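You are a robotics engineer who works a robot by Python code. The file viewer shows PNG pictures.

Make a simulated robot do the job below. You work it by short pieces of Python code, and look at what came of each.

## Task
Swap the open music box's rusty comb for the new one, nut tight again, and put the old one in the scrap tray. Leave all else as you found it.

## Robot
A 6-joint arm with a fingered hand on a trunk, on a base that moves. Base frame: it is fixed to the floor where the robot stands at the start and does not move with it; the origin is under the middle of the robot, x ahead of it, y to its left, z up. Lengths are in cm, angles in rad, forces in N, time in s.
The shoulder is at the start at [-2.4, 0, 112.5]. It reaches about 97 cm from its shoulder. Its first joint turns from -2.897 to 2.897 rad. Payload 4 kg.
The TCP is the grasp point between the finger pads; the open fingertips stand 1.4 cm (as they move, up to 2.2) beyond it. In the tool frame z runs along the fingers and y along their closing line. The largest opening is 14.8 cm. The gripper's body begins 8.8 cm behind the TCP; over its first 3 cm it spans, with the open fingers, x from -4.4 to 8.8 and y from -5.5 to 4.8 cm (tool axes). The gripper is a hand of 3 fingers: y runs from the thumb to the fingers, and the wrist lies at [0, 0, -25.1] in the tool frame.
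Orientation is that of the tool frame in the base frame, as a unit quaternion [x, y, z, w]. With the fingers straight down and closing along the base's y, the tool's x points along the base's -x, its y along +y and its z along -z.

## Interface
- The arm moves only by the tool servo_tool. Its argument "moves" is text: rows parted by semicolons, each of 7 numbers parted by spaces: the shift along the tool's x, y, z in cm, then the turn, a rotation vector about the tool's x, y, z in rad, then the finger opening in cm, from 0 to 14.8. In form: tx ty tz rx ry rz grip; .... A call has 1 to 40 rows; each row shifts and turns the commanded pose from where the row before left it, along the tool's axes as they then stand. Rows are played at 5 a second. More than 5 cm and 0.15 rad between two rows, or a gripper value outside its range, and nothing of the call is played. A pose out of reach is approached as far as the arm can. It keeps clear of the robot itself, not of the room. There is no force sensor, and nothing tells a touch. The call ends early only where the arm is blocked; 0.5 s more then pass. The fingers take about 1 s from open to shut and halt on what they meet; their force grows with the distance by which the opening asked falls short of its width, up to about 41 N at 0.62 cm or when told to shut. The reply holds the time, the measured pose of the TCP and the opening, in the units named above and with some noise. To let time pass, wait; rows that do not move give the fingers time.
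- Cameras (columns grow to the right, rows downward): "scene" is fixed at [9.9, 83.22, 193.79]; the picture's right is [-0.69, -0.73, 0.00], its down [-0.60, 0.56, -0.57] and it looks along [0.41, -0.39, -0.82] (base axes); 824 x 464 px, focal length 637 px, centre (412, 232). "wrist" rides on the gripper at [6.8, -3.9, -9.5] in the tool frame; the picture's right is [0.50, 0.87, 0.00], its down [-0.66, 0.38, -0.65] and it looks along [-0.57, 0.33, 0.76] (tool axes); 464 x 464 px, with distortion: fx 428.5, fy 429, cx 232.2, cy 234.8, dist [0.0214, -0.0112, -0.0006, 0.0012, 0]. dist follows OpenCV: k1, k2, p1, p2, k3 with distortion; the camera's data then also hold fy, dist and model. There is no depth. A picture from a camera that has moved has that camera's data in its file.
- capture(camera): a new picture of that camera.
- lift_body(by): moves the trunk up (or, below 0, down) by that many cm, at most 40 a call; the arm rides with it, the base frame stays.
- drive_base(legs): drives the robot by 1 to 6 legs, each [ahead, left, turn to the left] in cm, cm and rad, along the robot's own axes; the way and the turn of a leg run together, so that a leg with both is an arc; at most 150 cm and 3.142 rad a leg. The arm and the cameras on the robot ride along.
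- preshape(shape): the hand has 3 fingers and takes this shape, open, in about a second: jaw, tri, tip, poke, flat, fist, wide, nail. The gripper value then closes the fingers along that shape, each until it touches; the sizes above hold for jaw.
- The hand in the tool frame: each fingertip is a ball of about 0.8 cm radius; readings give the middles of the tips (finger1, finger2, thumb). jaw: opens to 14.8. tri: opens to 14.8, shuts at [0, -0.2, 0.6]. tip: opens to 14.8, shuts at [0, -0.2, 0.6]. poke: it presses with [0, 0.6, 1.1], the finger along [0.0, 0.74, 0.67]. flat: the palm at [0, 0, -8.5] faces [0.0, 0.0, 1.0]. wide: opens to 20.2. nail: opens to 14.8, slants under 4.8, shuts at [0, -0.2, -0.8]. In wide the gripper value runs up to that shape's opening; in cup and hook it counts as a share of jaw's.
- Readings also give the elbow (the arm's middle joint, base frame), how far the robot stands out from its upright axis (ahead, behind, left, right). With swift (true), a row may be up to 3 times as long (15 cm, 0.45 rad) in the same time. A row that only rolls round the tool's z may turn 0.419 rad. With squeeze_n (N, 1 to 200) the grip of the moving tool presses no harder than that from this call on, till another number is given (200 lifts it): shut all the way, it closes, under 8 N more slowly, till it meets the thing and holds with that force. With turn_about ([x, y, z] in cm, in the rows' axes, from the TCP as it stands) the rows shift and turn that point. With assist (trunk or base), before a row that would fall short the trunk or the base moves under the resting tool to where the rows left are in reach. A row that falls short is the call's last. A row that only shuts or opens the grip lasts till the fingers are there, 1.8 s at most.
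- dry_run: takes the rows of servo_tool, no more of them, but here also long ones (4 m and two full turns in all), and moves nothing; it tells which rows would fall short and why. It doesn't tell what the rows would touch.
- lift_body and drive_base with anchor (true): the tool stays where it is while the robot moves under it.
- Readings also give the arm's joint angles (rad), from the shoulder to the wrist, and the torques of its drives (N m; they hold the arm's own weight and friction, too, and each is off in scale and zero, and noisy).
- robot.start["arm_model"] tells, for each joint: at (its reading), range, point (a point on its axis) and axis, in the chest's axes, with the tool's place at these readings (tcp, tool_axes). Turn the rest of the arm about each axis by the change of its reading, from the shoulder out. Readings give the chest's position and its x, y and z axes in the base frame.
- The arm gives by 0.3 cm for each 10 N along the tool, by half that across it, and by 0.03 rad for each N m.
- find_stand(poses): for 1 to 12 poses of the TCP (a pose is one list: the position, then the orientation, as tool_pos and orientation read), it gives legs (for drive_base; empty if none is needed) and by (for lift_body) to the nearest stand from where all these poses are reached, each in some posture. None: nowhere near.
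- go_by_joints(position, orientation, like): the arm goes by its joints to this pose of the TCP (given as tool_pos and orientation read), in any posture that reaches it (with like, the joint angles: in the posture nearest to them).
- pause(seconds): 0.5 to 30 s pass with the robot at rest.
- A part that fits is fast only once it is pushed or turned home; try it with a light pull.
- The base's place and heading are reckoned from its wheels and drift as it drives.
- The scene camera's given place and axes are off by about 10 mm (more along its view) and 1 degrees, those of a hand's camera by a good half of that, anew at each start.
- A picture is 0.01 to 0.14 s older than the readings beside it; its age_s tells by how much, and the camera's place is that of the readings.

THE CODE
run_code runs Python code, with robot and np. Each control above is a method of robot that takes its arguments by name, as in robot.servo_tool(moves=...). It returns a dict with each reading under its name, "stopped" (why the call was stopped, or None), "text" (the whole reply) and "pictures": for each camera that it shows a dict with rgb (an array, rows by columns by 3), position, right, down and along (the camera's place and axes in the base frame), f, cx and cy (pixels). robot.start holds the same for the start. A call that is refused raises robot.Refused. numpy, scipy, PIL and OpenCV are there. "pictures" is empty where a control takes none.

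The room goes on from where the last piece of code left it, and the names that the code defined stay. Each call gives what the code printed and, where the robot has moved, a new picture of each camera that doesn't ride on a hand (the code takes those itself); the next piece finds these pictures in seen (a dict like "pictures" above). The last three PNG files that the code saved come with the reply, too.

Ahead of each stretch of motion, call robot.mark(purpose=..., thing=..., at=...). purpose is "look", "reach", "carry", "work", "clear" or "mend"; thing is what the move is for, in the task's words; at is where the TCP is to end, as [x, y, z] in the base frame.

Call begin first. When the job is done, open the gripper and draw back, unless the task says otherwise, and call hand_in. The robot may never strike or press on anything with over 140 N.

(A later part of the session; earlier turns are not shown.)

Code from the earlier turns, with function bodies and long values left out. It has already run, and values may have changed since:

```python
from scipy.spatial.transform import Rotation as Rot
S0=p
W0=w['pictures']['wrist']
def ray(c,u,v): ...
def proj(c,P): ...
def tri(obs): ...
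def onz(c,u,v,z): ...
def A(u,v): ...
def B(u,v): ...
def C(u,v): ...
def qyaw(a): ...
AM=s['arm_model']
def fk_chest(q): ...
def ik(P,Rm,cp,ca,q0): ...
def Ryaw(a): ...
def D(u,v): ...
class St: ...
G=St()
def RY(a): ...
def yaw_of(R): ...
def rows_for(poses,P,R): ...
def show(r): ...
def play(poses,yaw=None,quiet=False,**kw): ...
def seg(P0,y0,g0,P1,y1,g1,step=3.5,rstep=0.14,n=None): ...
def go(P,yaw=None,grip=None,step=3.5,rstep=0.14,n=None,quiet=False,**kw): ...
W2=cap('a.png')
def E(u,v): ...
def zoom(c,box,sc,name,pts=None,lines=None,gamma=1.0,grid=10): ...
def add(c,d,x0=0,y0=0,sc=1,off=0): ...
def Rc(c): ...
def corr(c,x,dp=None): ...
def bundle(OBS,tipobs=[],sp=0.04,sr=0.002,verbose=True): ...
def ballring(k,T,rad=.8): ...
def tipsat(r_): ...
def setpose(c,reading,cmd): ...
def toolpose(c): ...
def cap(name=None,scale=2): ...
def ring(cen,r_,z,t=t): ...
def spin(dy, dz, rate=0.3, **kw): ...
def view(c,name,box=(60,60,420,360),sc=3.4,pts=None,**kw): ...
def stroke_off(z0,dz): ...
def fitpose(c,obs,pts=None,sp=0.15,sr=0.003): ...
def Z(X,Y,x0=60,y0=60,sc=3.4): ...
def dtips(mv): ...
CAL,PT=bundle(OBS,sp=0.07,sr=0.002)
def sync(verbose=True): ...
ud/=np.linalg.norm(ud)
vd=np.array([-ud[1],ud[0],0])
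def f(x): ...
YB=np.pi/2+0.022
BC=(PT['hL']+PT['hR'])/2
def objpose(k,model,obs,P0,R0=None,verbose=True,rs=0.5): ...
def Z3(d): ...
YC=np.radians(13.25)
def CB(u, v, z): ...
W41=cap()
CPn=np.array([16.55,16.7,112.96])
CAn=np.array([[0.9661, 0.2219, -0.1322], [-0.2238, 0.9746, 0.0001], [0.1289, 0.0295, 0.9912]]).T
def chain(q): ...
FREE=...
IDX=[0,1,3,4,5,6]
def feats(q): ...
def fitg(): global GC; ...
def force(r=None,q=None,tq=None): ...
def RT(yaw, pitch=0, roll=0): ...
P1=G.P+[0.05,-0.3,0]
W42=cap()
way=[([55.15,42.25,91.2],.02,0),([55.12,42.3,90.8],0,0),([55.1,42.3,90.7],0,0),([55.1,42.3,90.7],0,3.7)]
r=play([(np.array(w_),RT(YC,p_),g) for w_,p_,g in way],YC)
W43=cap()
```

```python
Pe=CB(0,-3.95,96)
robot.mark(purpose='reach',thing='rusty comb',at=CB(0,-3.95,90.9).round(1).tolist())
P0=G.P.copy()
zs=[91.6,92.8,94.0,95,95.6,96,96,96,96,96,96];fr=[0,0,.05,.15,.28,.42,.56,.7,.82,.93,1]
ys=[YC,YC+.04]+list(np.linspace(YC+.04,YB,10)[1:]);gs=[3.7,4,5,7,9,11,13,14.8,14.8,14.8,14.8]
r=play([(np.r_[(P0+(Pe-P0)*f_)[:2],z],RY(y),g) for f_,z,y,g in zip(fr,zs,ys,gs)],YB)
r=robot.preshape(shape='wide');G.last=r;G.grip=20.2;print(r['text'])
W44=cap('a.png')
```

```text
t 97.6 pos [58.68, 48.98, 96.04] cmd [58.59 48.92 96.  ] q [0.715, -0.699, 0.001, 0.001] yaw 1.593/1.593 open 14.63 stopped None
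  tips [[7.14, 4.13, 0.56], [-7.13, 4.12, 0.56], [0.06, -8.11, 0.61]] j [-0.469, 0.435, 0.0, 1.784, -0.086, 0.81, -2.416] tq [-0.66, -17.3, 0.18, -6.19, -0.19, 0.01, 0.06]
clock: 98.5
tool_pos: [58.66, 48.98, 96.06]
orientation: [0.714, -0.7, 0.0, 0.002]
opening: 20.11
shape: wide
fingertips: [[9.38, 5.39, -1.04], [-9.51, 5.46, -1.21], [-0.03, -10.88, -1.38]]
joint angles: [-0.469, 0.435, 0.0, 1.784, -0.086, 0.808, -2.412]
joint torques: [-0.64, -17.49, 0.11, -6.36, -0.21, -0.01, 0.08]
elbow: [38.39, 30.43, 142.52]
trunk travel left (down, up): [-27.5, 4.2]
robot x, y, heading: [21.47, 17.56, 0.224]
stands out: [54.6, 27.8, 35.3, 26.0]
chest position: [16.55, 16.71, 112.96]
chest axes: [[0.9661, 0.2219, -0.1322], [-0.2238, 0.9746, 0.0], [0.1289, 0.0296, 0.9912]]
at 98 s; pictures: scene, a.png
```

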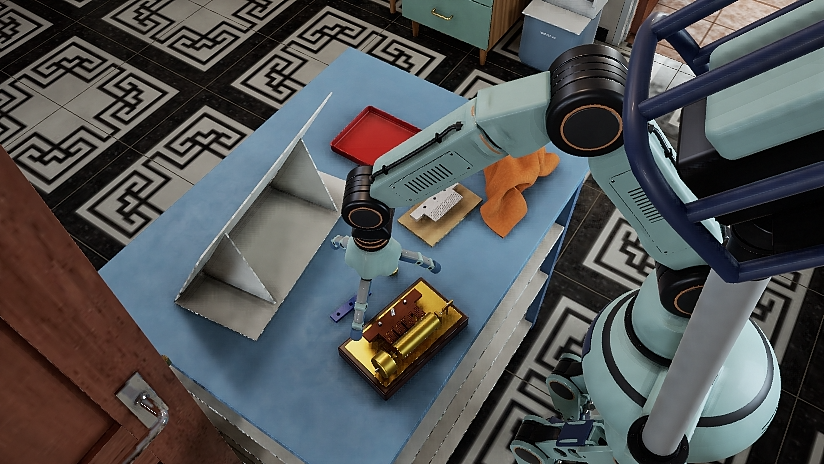

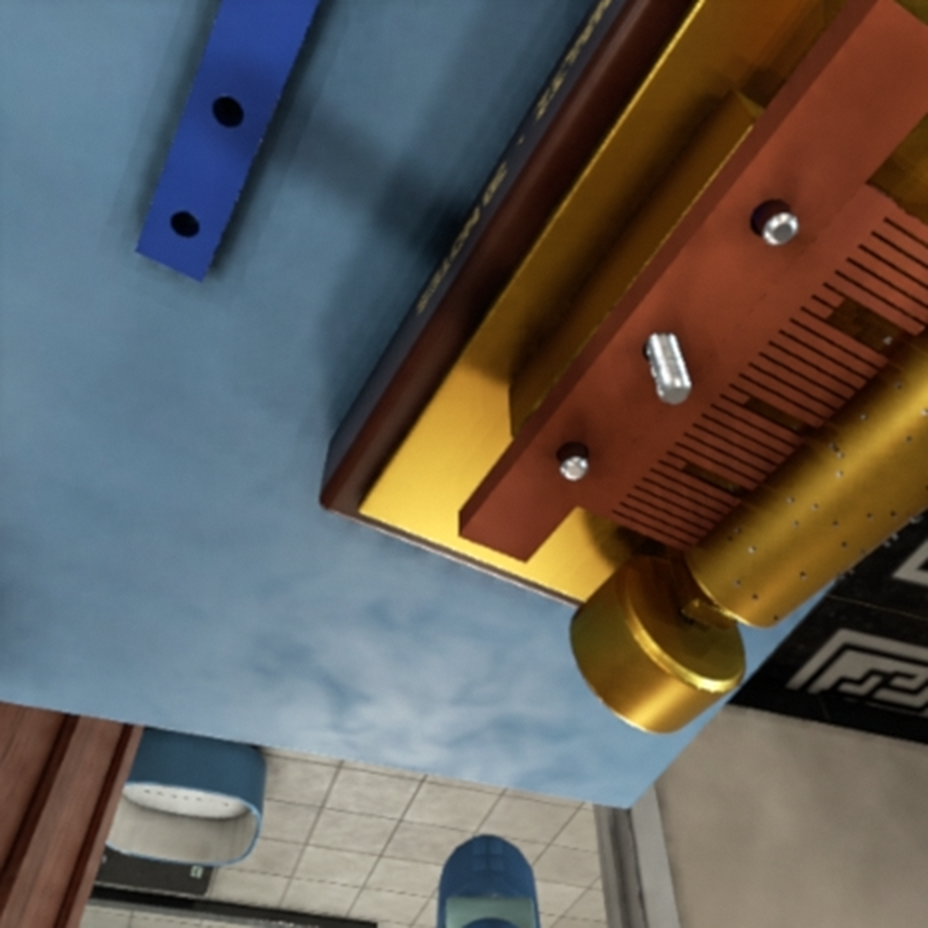

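```python
way=[(95.2,18.3),(94.2,16.8),(93.2,16.6),(92.4,16.6)]
r=play([(CB(0,-3.95,z)-[.04,.04,0],RY(YB),g) for z,g in way],YB)
W45=cap('a.png')
k=corr(W45,CAL)
view(W45,'b.png',box=(160,100,464,440),sc=3.4,lines=[ballring(k,k['P']+k['Rt']@np.array(r['fingertips'][1]))])
```

```text
t 99.7 pos [58.59, 48.85, 92.41] cmd [58.55 48.88 92.4 ] q [0.714, -0.7, 0.0, 0.002] yaw 1.591/1.593 open 16.11 stopped None
  tips [[7.6, 4.36, 0.19], [-7.64, 4.39, 0.19], [0.06, -8.93, 0.06]] j [-0.464, 0.496, 0.0, 1.808, -0.093, 0.724, -2.407] tq [-0.87, -18.54, 0.2, -6.0, -0.24, -0.06, 0.11]
at 100 s; pictures: scene, a.png, b.png
```

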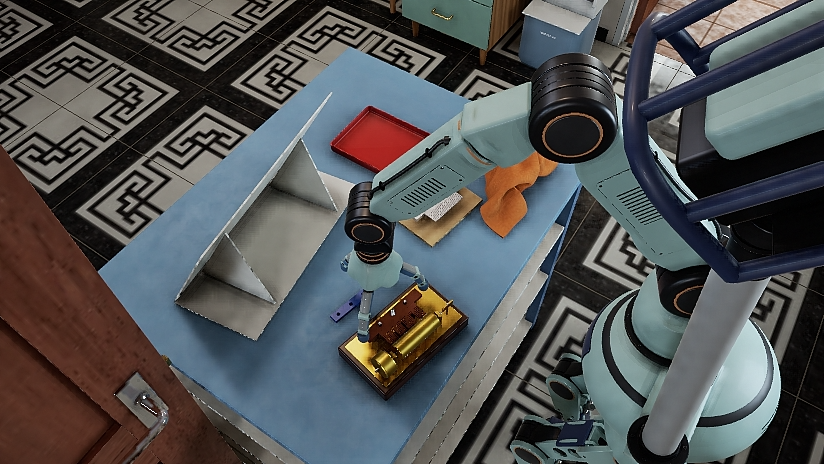

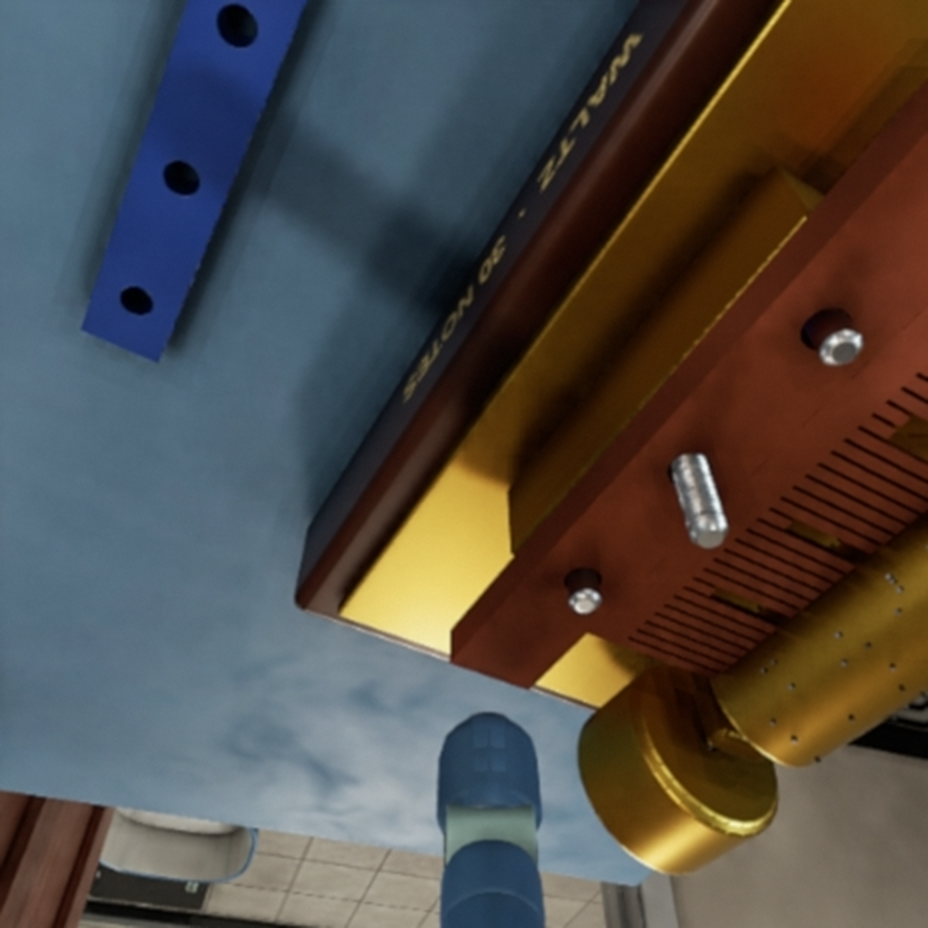

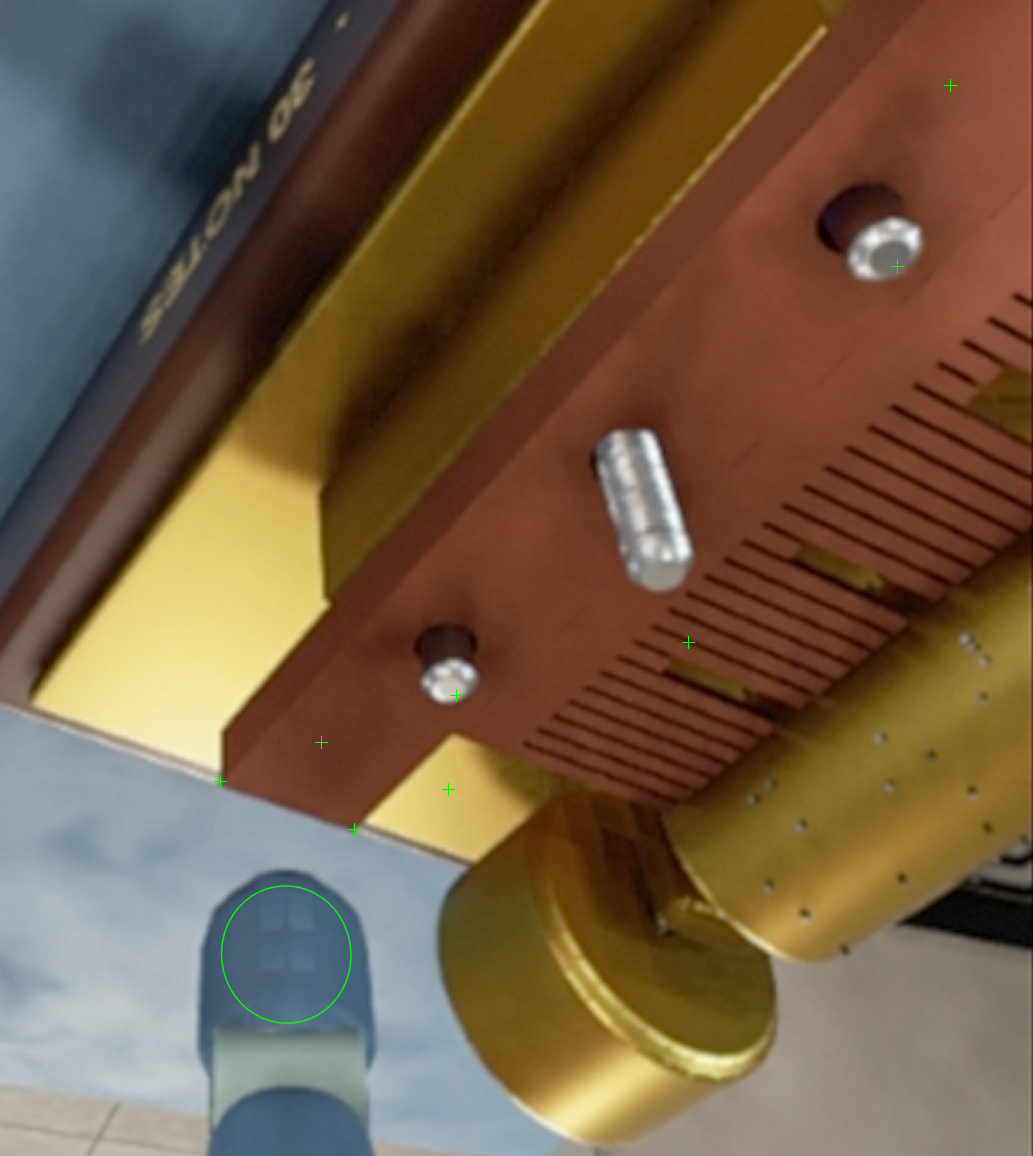

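```python
way=[(92.0,18.4),(91.4,18.6),(90.8,18.6),(90.3,18.6)]
r=play([(CB(0,-4.2,z)-[.03,.0,0],RY(YB),g) for z,g in way],YB);print(force(r))
W46=cap('a.png')
r=go(G.P,grip=0,n=1,squeeze_n=14);print(force(r))
W47=cap('b.png')
```

```text
t 100.9 pos [58.94, 48.99, 90.37] cmd [58.81 48.93 90.3 ] q [0.714, -0.7, 0.0, 0.002] yaw 1.591/1.593 open 18.55 stopped None
  tips [[8.73, 5.09, -0.54], [-8.68, 5.05, -0.57], [0.05, -10.15, -0.69]] j [-0.459, 0.538, 0.0, 1.806, -0.096, 0.684, -2.409] tq [-0.56, -18.6, 0.17, -5.35, -0.24, -0.04, 0.1]
(array([-0. ,  0.2,  0.3]), array([ 0.14, -0.43,  0.41, -0.03, -0.07,  0.05]))
t 106.1 pos [58.53, 48.86, 90.45] cmd [58.81 48.93 90.3 ] q [0.713, -0.701, -0.001, 0.003] yaw 1.588/1.593 open 14.26 stopped None
  tips [[7.42, 3.93, 0.39], [-7.42, 3.87, 0.48], [0.0, -6.5, 0.98]] j [-0.461, 0.534, 0.0, 1.808, -0.091, 0.689, -2.409] tq [1.87, -18.12, 0.04, -7.5, -1.19, -1.14, 0.03]
(array([-7.2,  1.1,  2.8]), array([ 2.57,  0.01, -1.73, -0.98, -1.17, -0.02]))
at 106 s; pictures: scene, a.png, b.png
```

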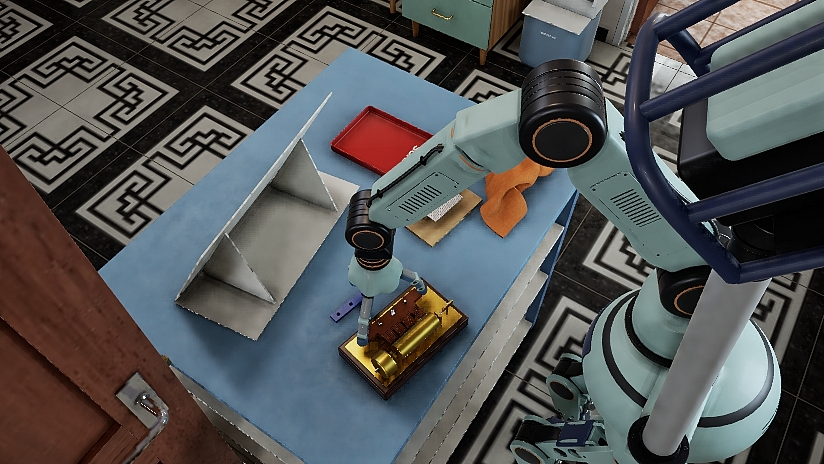

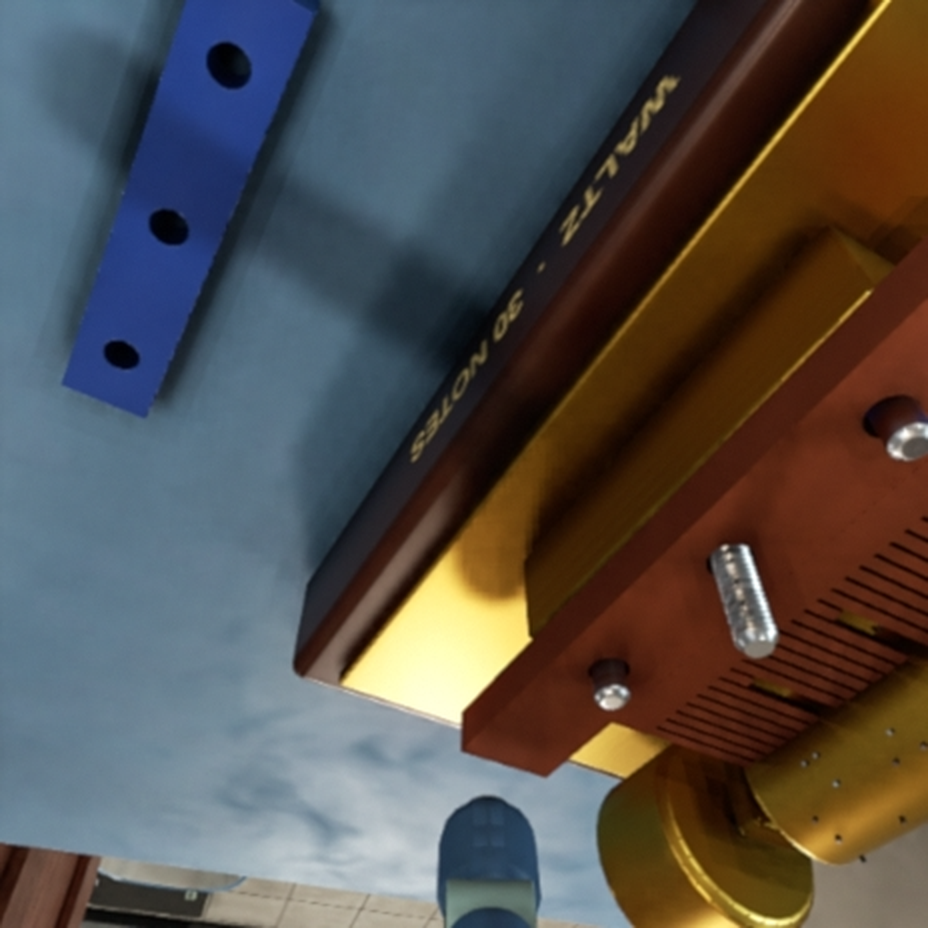

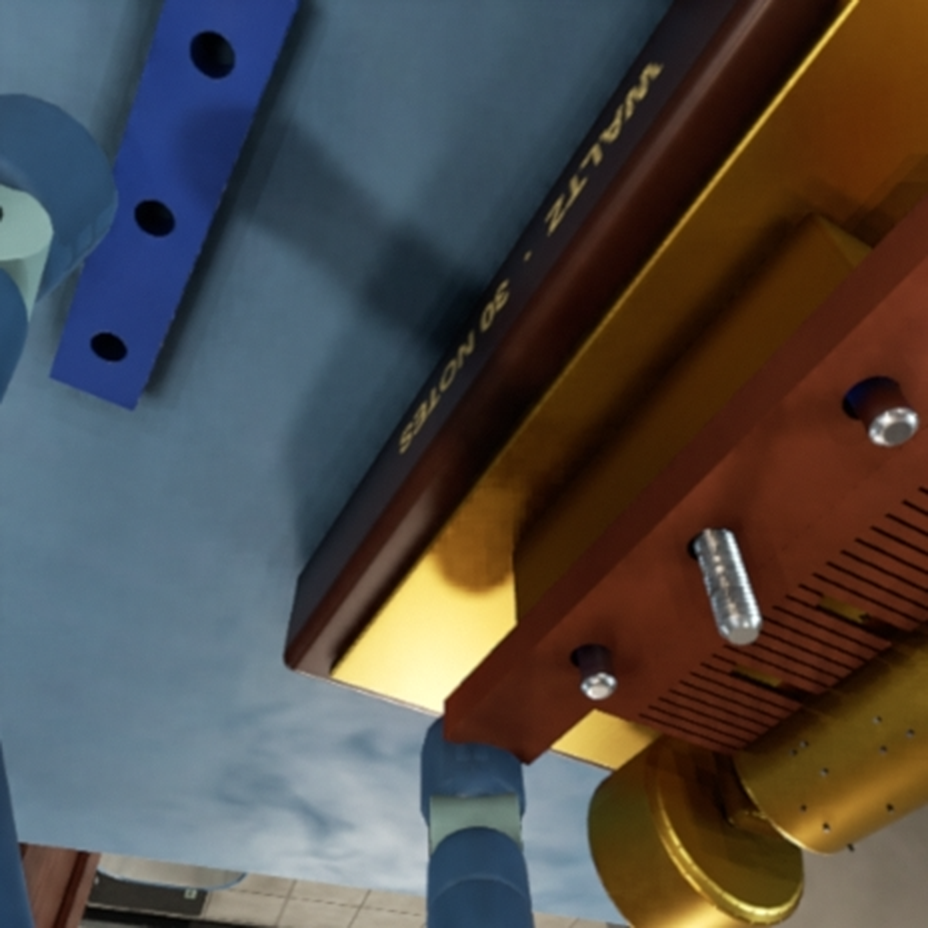

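```python
robot.mark(purpose='carry',thing='rusty comb',at=[90,19,85.3])
P1=np.array([58.3,48.9,90.45])
r=play([(P1+[.15,0,-.05],RY(YB),0),(P1,RY(YB),0),(P1+[0,0,.3],RY(YB),0),(P1+[0,0,.6],RY(YB),0)],YB);print(force(r))
W48=cap('a.png')
```

```text
t 107.3 pos [58.26, 48.88, 90.93] cmd [58.3  48.9  91.05] q [0.714, -0.7, 0.002, 0.0] yaw 1.591/1.593 open 14.13 stopped None
  tips [[7.41, 3.55, 0.54], [-7.33, 3.48, 0.54], [0.0, -6.5, 0.98]] j [-0.466, 0.515, 0.0, 1.826, -0.099, 0.686, -2.398] tq [-0.11, -20.13, 0.26, -7.47, -0.66, -0.48, 0.12]
(array([-2.9,  0.3, -3.1]), array([ 0.59, -2.24, -1.69, -0.45, -0.51,  0.07]))
at 107 s; pictures: scene, a.png
```

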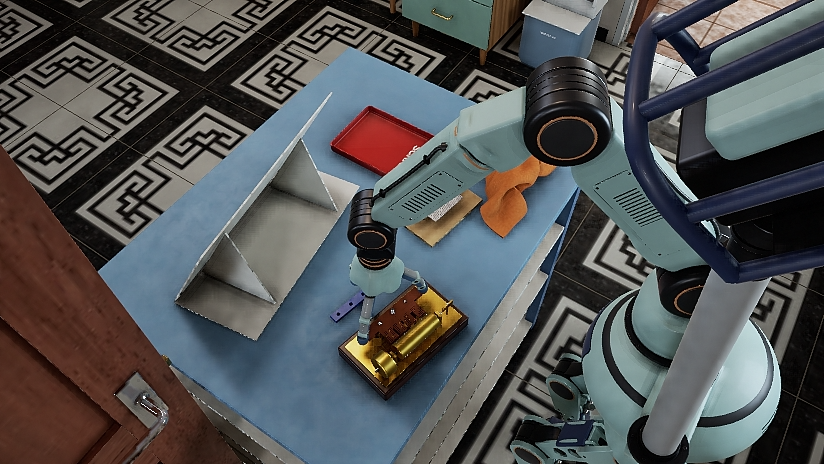

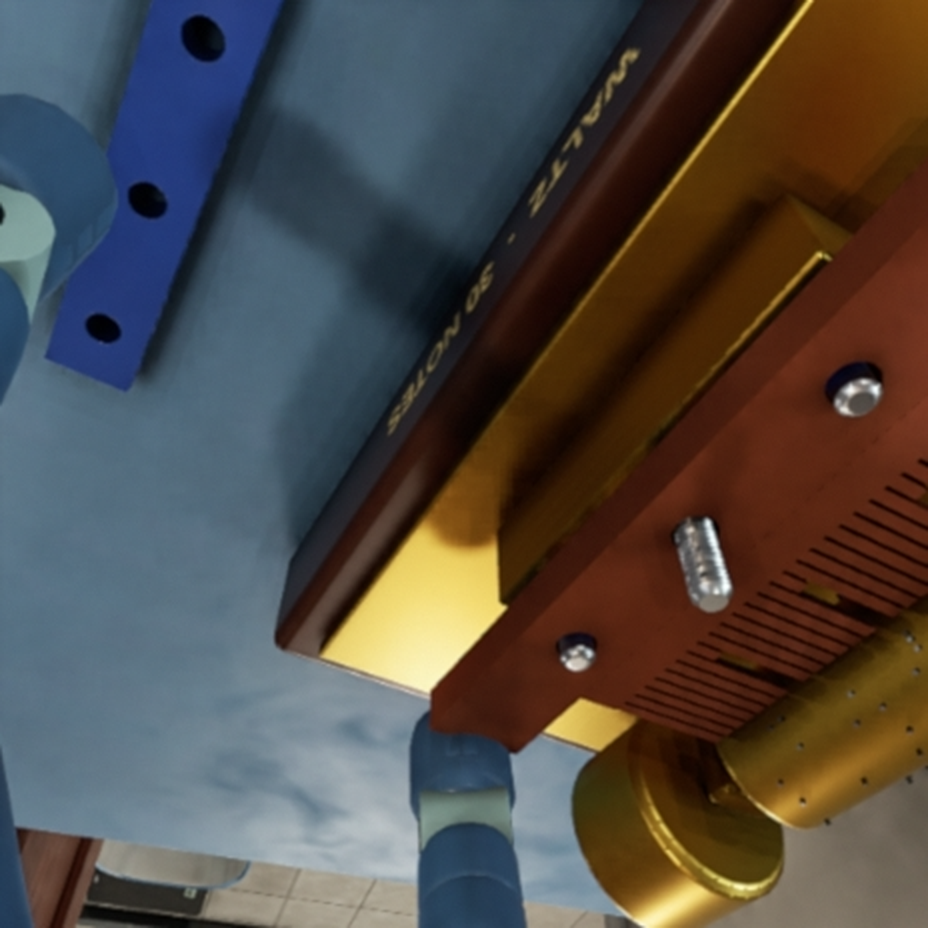

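```python
r=play([(G.P+[-.25,0,.1],RY(YB),0),(G.P+[-.35,0,.5],RY(YB),0)],YB);print(force(r))
W49=cap()
view(W49,'a.png',box=(180,100,464,420),sc=3.6)
view(W48,'b.png',box=(180,100,464,420),sc=3.6)
```

```text
t 110.1 pos [57.89, 48.99, 91.69] cmd [57.95 48.9  91.55] q [0.715, -0.699, 0.002, 0.0] yaw 1.593/1.593 open 14.12 stopped None
  tips [[7.39, 3.55, 0.5], [-7.31, 3.4, 0.59], [0.0, -6.5, 0.98]] j [-0.471, 0.501, 0.0, 1.833, -0.099, 0.693, -2.393] tq [-0.12, -18.51, 0.19, -6.75, -0.21, 0.15, 0.06]
(array([-0.4,  0.5, -2.7]), array([ 0.58, -0.78, -0.94, -0.  ,  0.12,  0.01]))
at 110 s; pictures: scene, a.png, b.png
```

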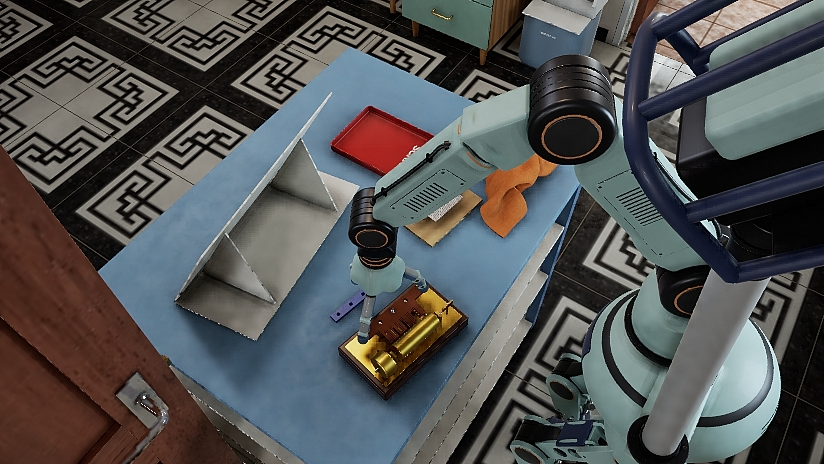

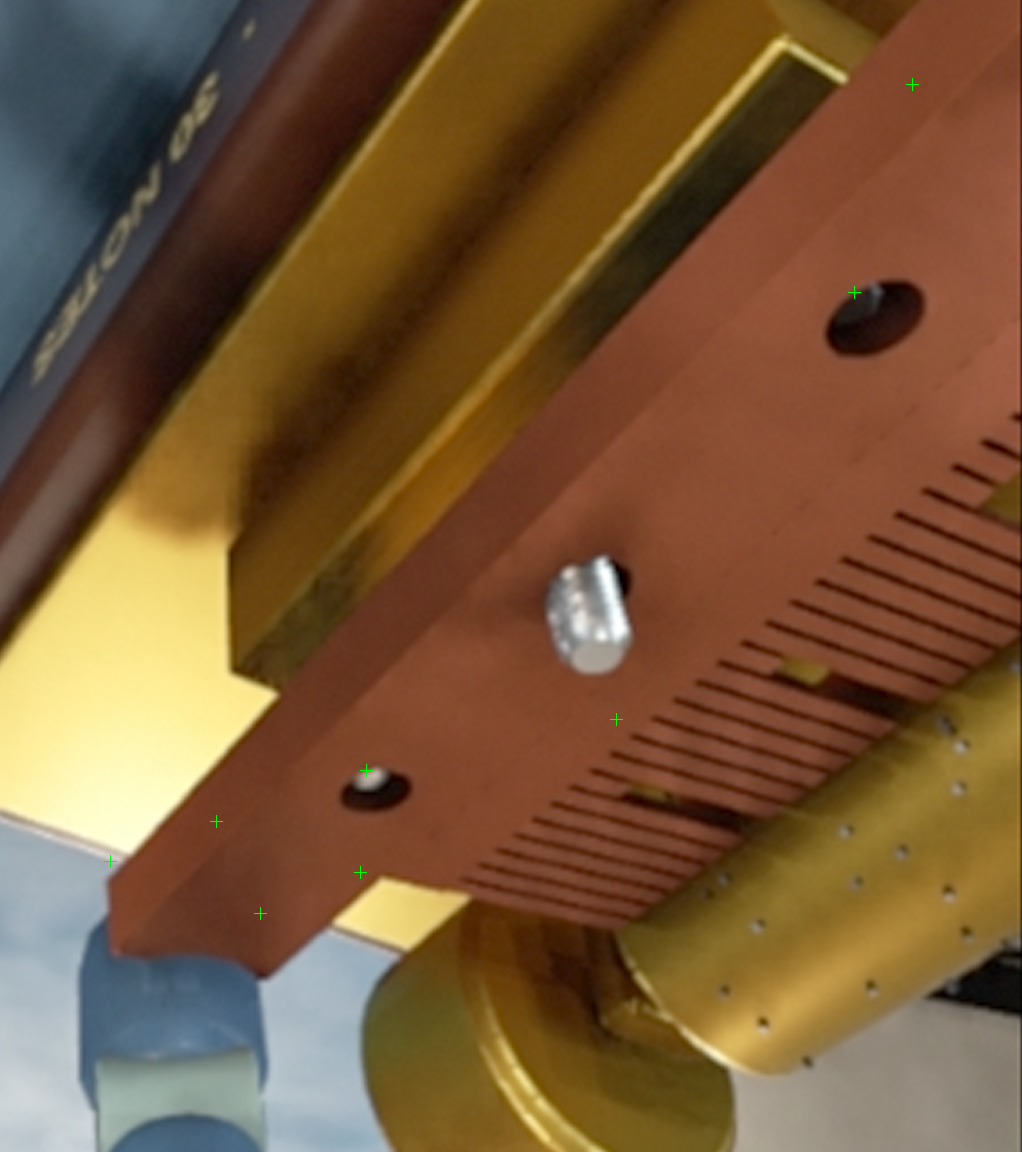

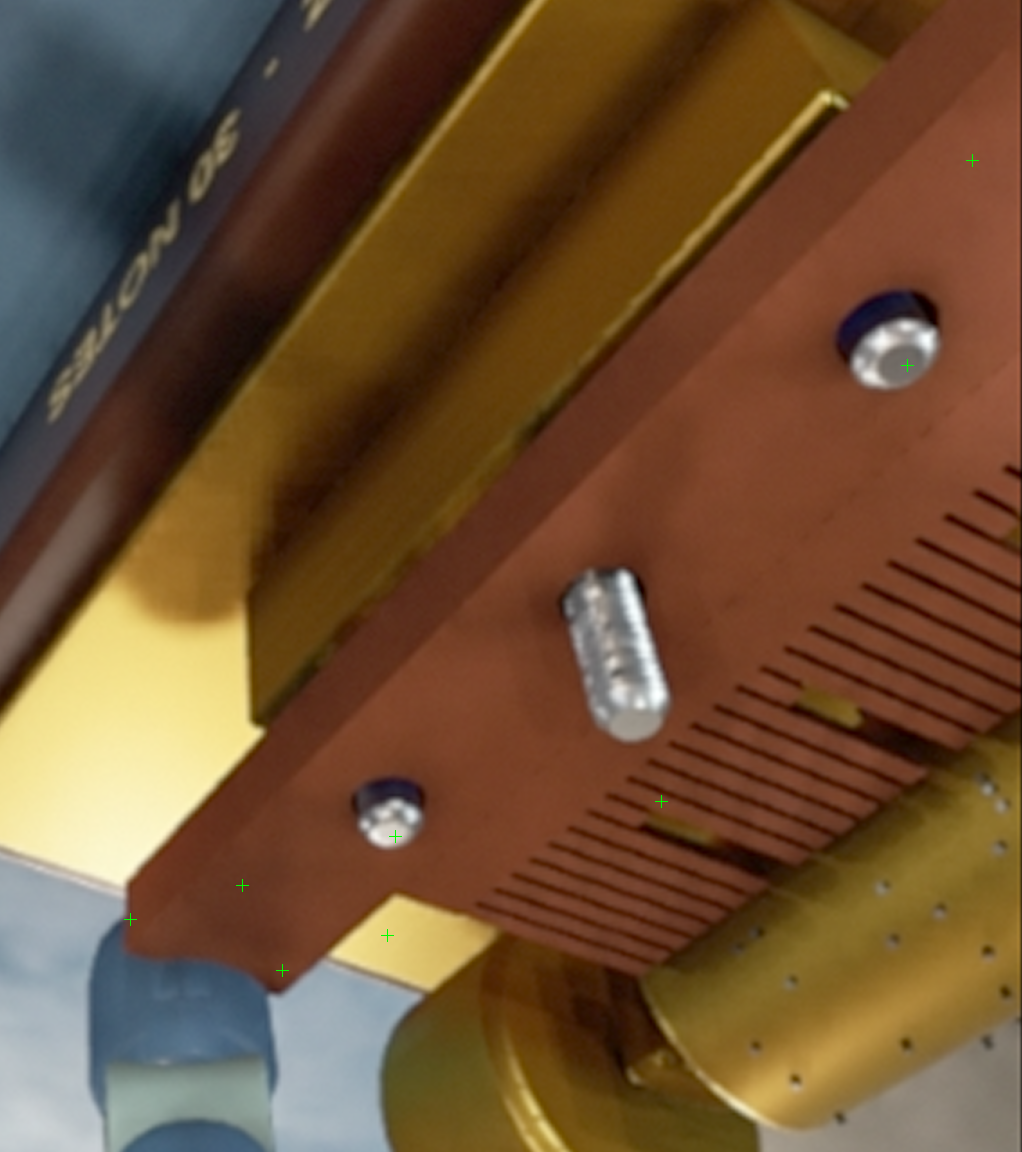

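```python
CM=dict(hL=[3.18,0,0],hR=[-3.18,0,0],hC=[0,0,0],eLB=[6.74,-.98,0],eLF=[6.74,.98,0],eRB=[-6.74,-.98,0],eRF=[-6.74,.98,0],iL=[4.43,.98,0],iR=[-4.43,.98,0],tL=[4.43,4.2,0],tR=[-4.43,4.2,0],eLBb=[6.74,-.98,-.85])
def ZZ(d,x0,y0,sc): return {n:Z(*v,x0,y0,sc) for n,v in d.items()}
k=corr(W45,CAL);objpose(k,CM,ZZ(dict(eLB=(221,782),eLF=(357,829),iL=(456,735),tL=(668,810),hL=(446,645),hR=(861,222),eLBb=(222,731)),160,100,3.4),BC)
k=corr(W48,CAL);objpose(k,CM,ZZ(dict(eLB=(128,950),eLF=(281,997),iL=(397,893),tL=(644,976),hL=(388,800),hR=(888,332),eLBb=(127,886)),180,100,3.6),BC)
k=corr(W49,CAL);Pq,Rq=objpose(k,CM,ZZ(dict(eLB=(113,953),eLF=(265,978),iL=(382,877),tL=(617,930),hL=(376,790),hR=(875,317),eLBb=(108,880)),180,100,3.6),BC)
print([(Rq.T@(k['P']+k['Rt']@np.array(t)-Pq)).round(2) for t in W49['tips']])
W50=cap();view(W50,'a.png',box=(180,100,464,420),sc=3.6)
```

```text
pos [54.72 48.85 90.8 ] rot deg (roll,pitch,yaw) [-0.1  1.   1. ] res 0.8 sd [0.04  0.023 0.053 0.005 0.005 0.004]
pos [54.74 48.78 91.16] rot deg (roll,pitch,yaw) [-1.   0.6  0.3] res 0.8 sd [0.035 0.021 0.042 0.004 0.004 0.003]
pos [54.54 48.84 91.67] rot deg (roll,pitch,yaw) [-7.5  0.2 -0.2] res 0.6 sd [0.033 0.02  0.04  0.004 0.004 0.003]
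[array([-7.31,  0.29, -0.61]), array([ 7.39,  0.19, -0.68]), array([ 0.11, -9.59, -2.37])]
at 112 s; pictures: a.png
```

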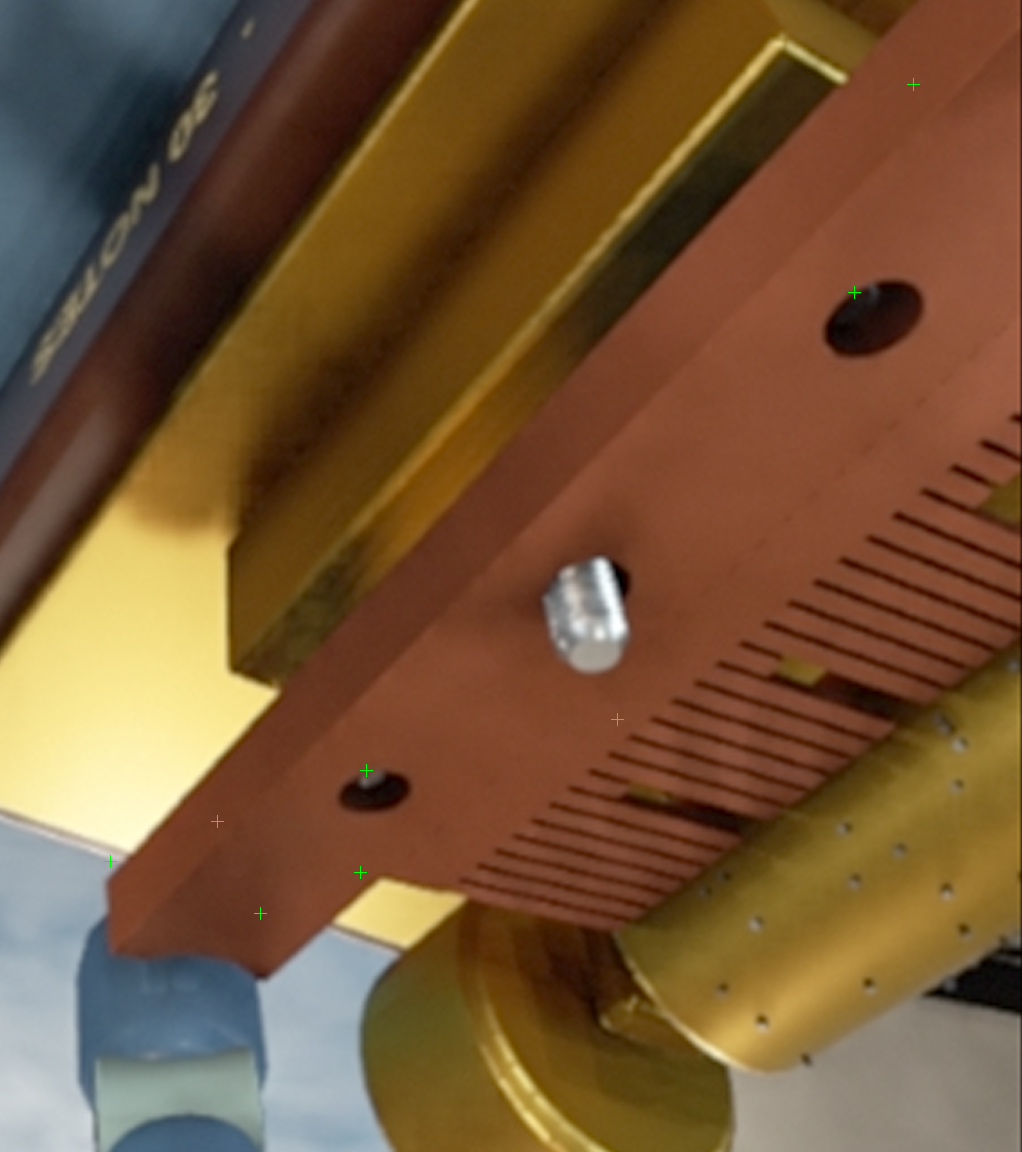

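```python
P0=G.P.copy()
r=play([(P0+[.15,0,.1],RY(YB),0),(P0+[.15,0,.6],RY(YB),0),(P0+[.12,0,1.2],RY(YB),0),(P0+[.12,0,1.9],RY(YB),0),(P0+[.12,0,2.6],RY(YB),0)],YB);print(force(r))
W51=cap('b.png')
view(W51,'a.png',box=(180,100,464,420),sc=3.6)
```

```text
t 115.5 pos [58.25, 48.88, 94.2] cmd [58.07 48.9  94.15] q [0.714, -0.7, 0.001, 0.0] yaw 1.591/1.593 open 14.08 stopped None
  tips [[7.39, 3.55, 0.5], [-7.29, 3.42, 0.63], [0.0, -6.5, 0.98]] j [-0.471, 0.457, 0.0, 1.815, -0.093, 0.752, -2.402] tq [-0.98, -18.1, 0.28, -6.99, -0.17, 0.19, 0.1]
(array([ 0.4,  0. , -2.8]), array([-0.28, -0.76, -0.87,  0.04,  0.16,  0.05]))
at 116 s; pictures: scene, b.png, a.png
```

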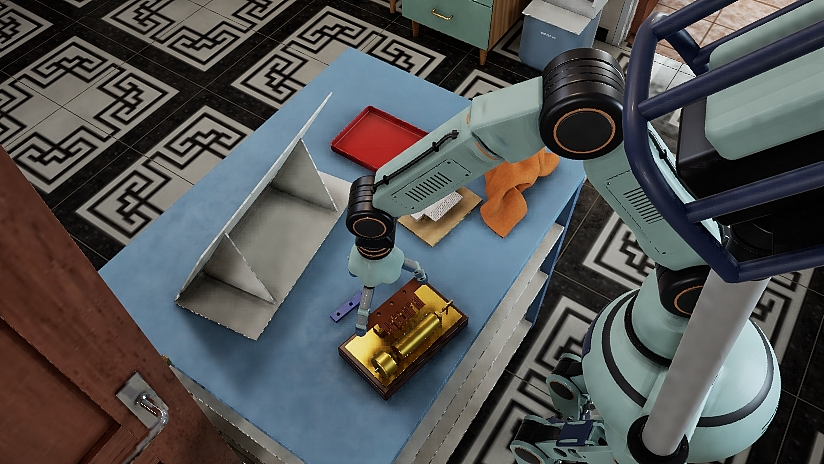

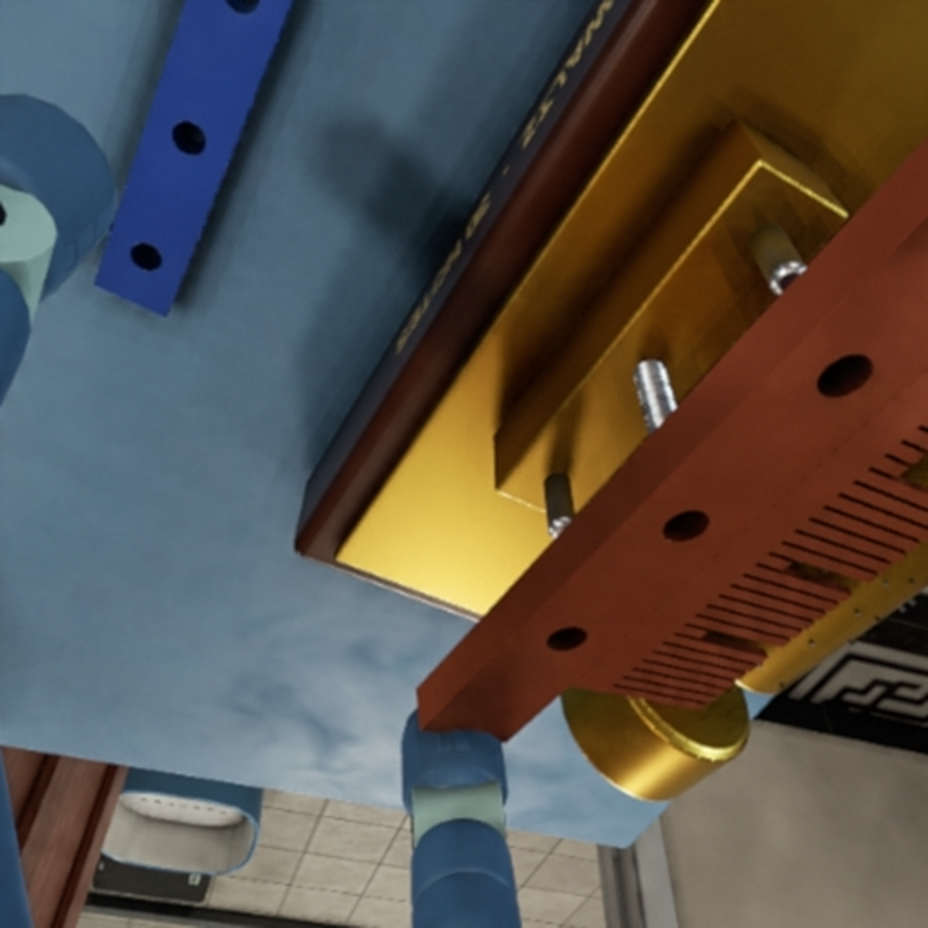

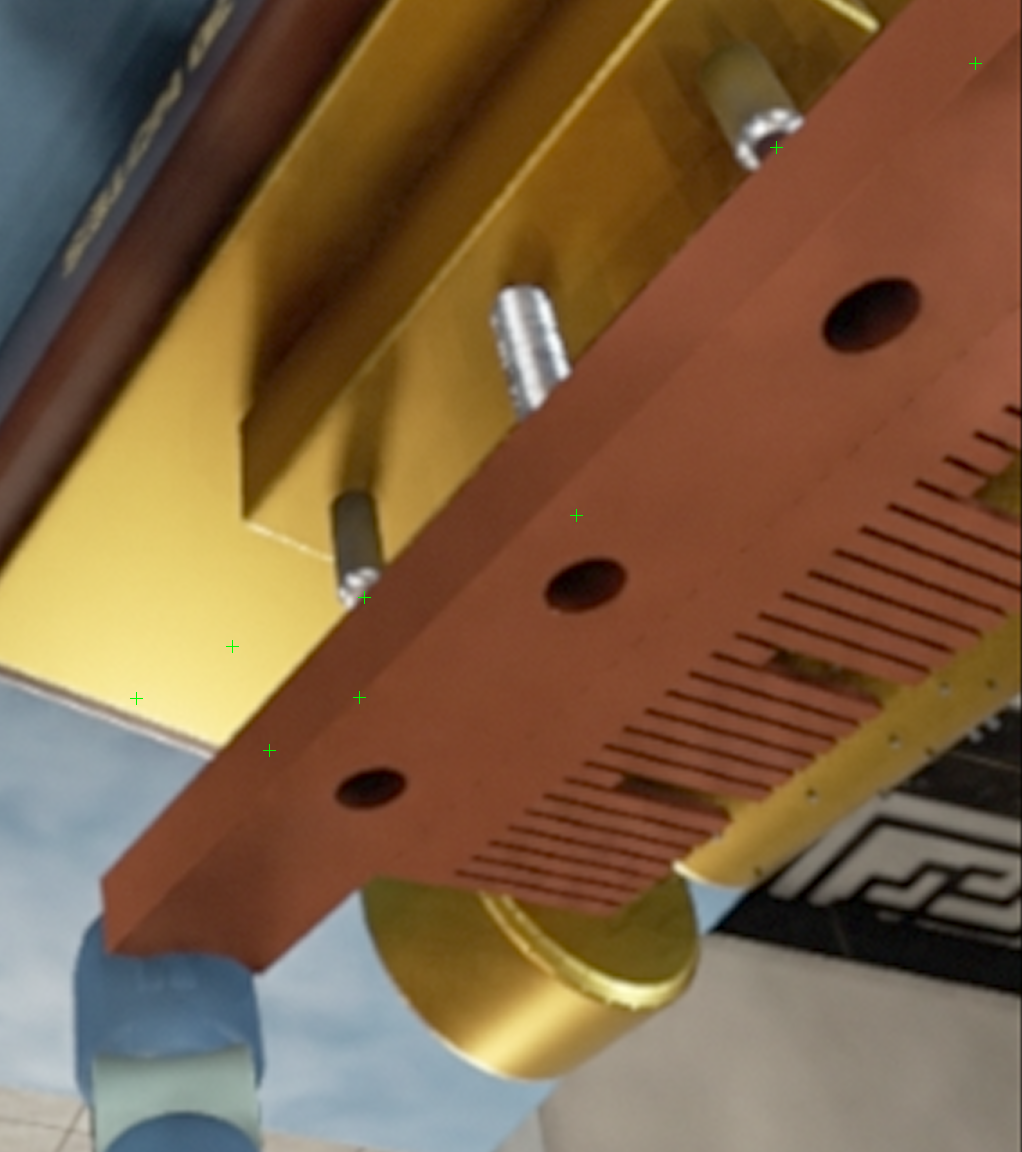

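```python
k=corr(W51,CAL);Pq,Rq=objpose(k,CM,ZZ(dict(eLB=(108,953),eLF=(262,973),iL=(374,875),tL=(612,913),hL=(371,788),hC=(586,585),hR=(871,315),eLBb=(101,880)),180,100,3.6),BC)
print([(Rq.T@(k['P']+k['Rt']@np.array(t)-Pq)).round(2) for t in W51['tips']], 'comb in tool',k['Rt'].T@(Pq-k['P']))
zoom(W2,(0,250,330,464),4,'a.png')
zoom(S0,(320,90,500,260),6,'b.png')
zoom(W0,(0,280,110,400),8,'c.png')
```

```text
pos [54.94 48.72 94.35] rot deg (roll,pitch,yaw) [-9.8  0.7  0.2] res 1.4 sd [0.029 0.019 0.035 0.004 0.003 0.003]
[array([-7.26,  0.48, -0.71]), array([ 7.42,  0.32, -0.71]), array([ 0.12, -9.37, -2.8 ])] comb in tool [ 0.12419363  3.20952659 -0.20593141]
at 116 s; pictures: a.png, b.png, c.png
```

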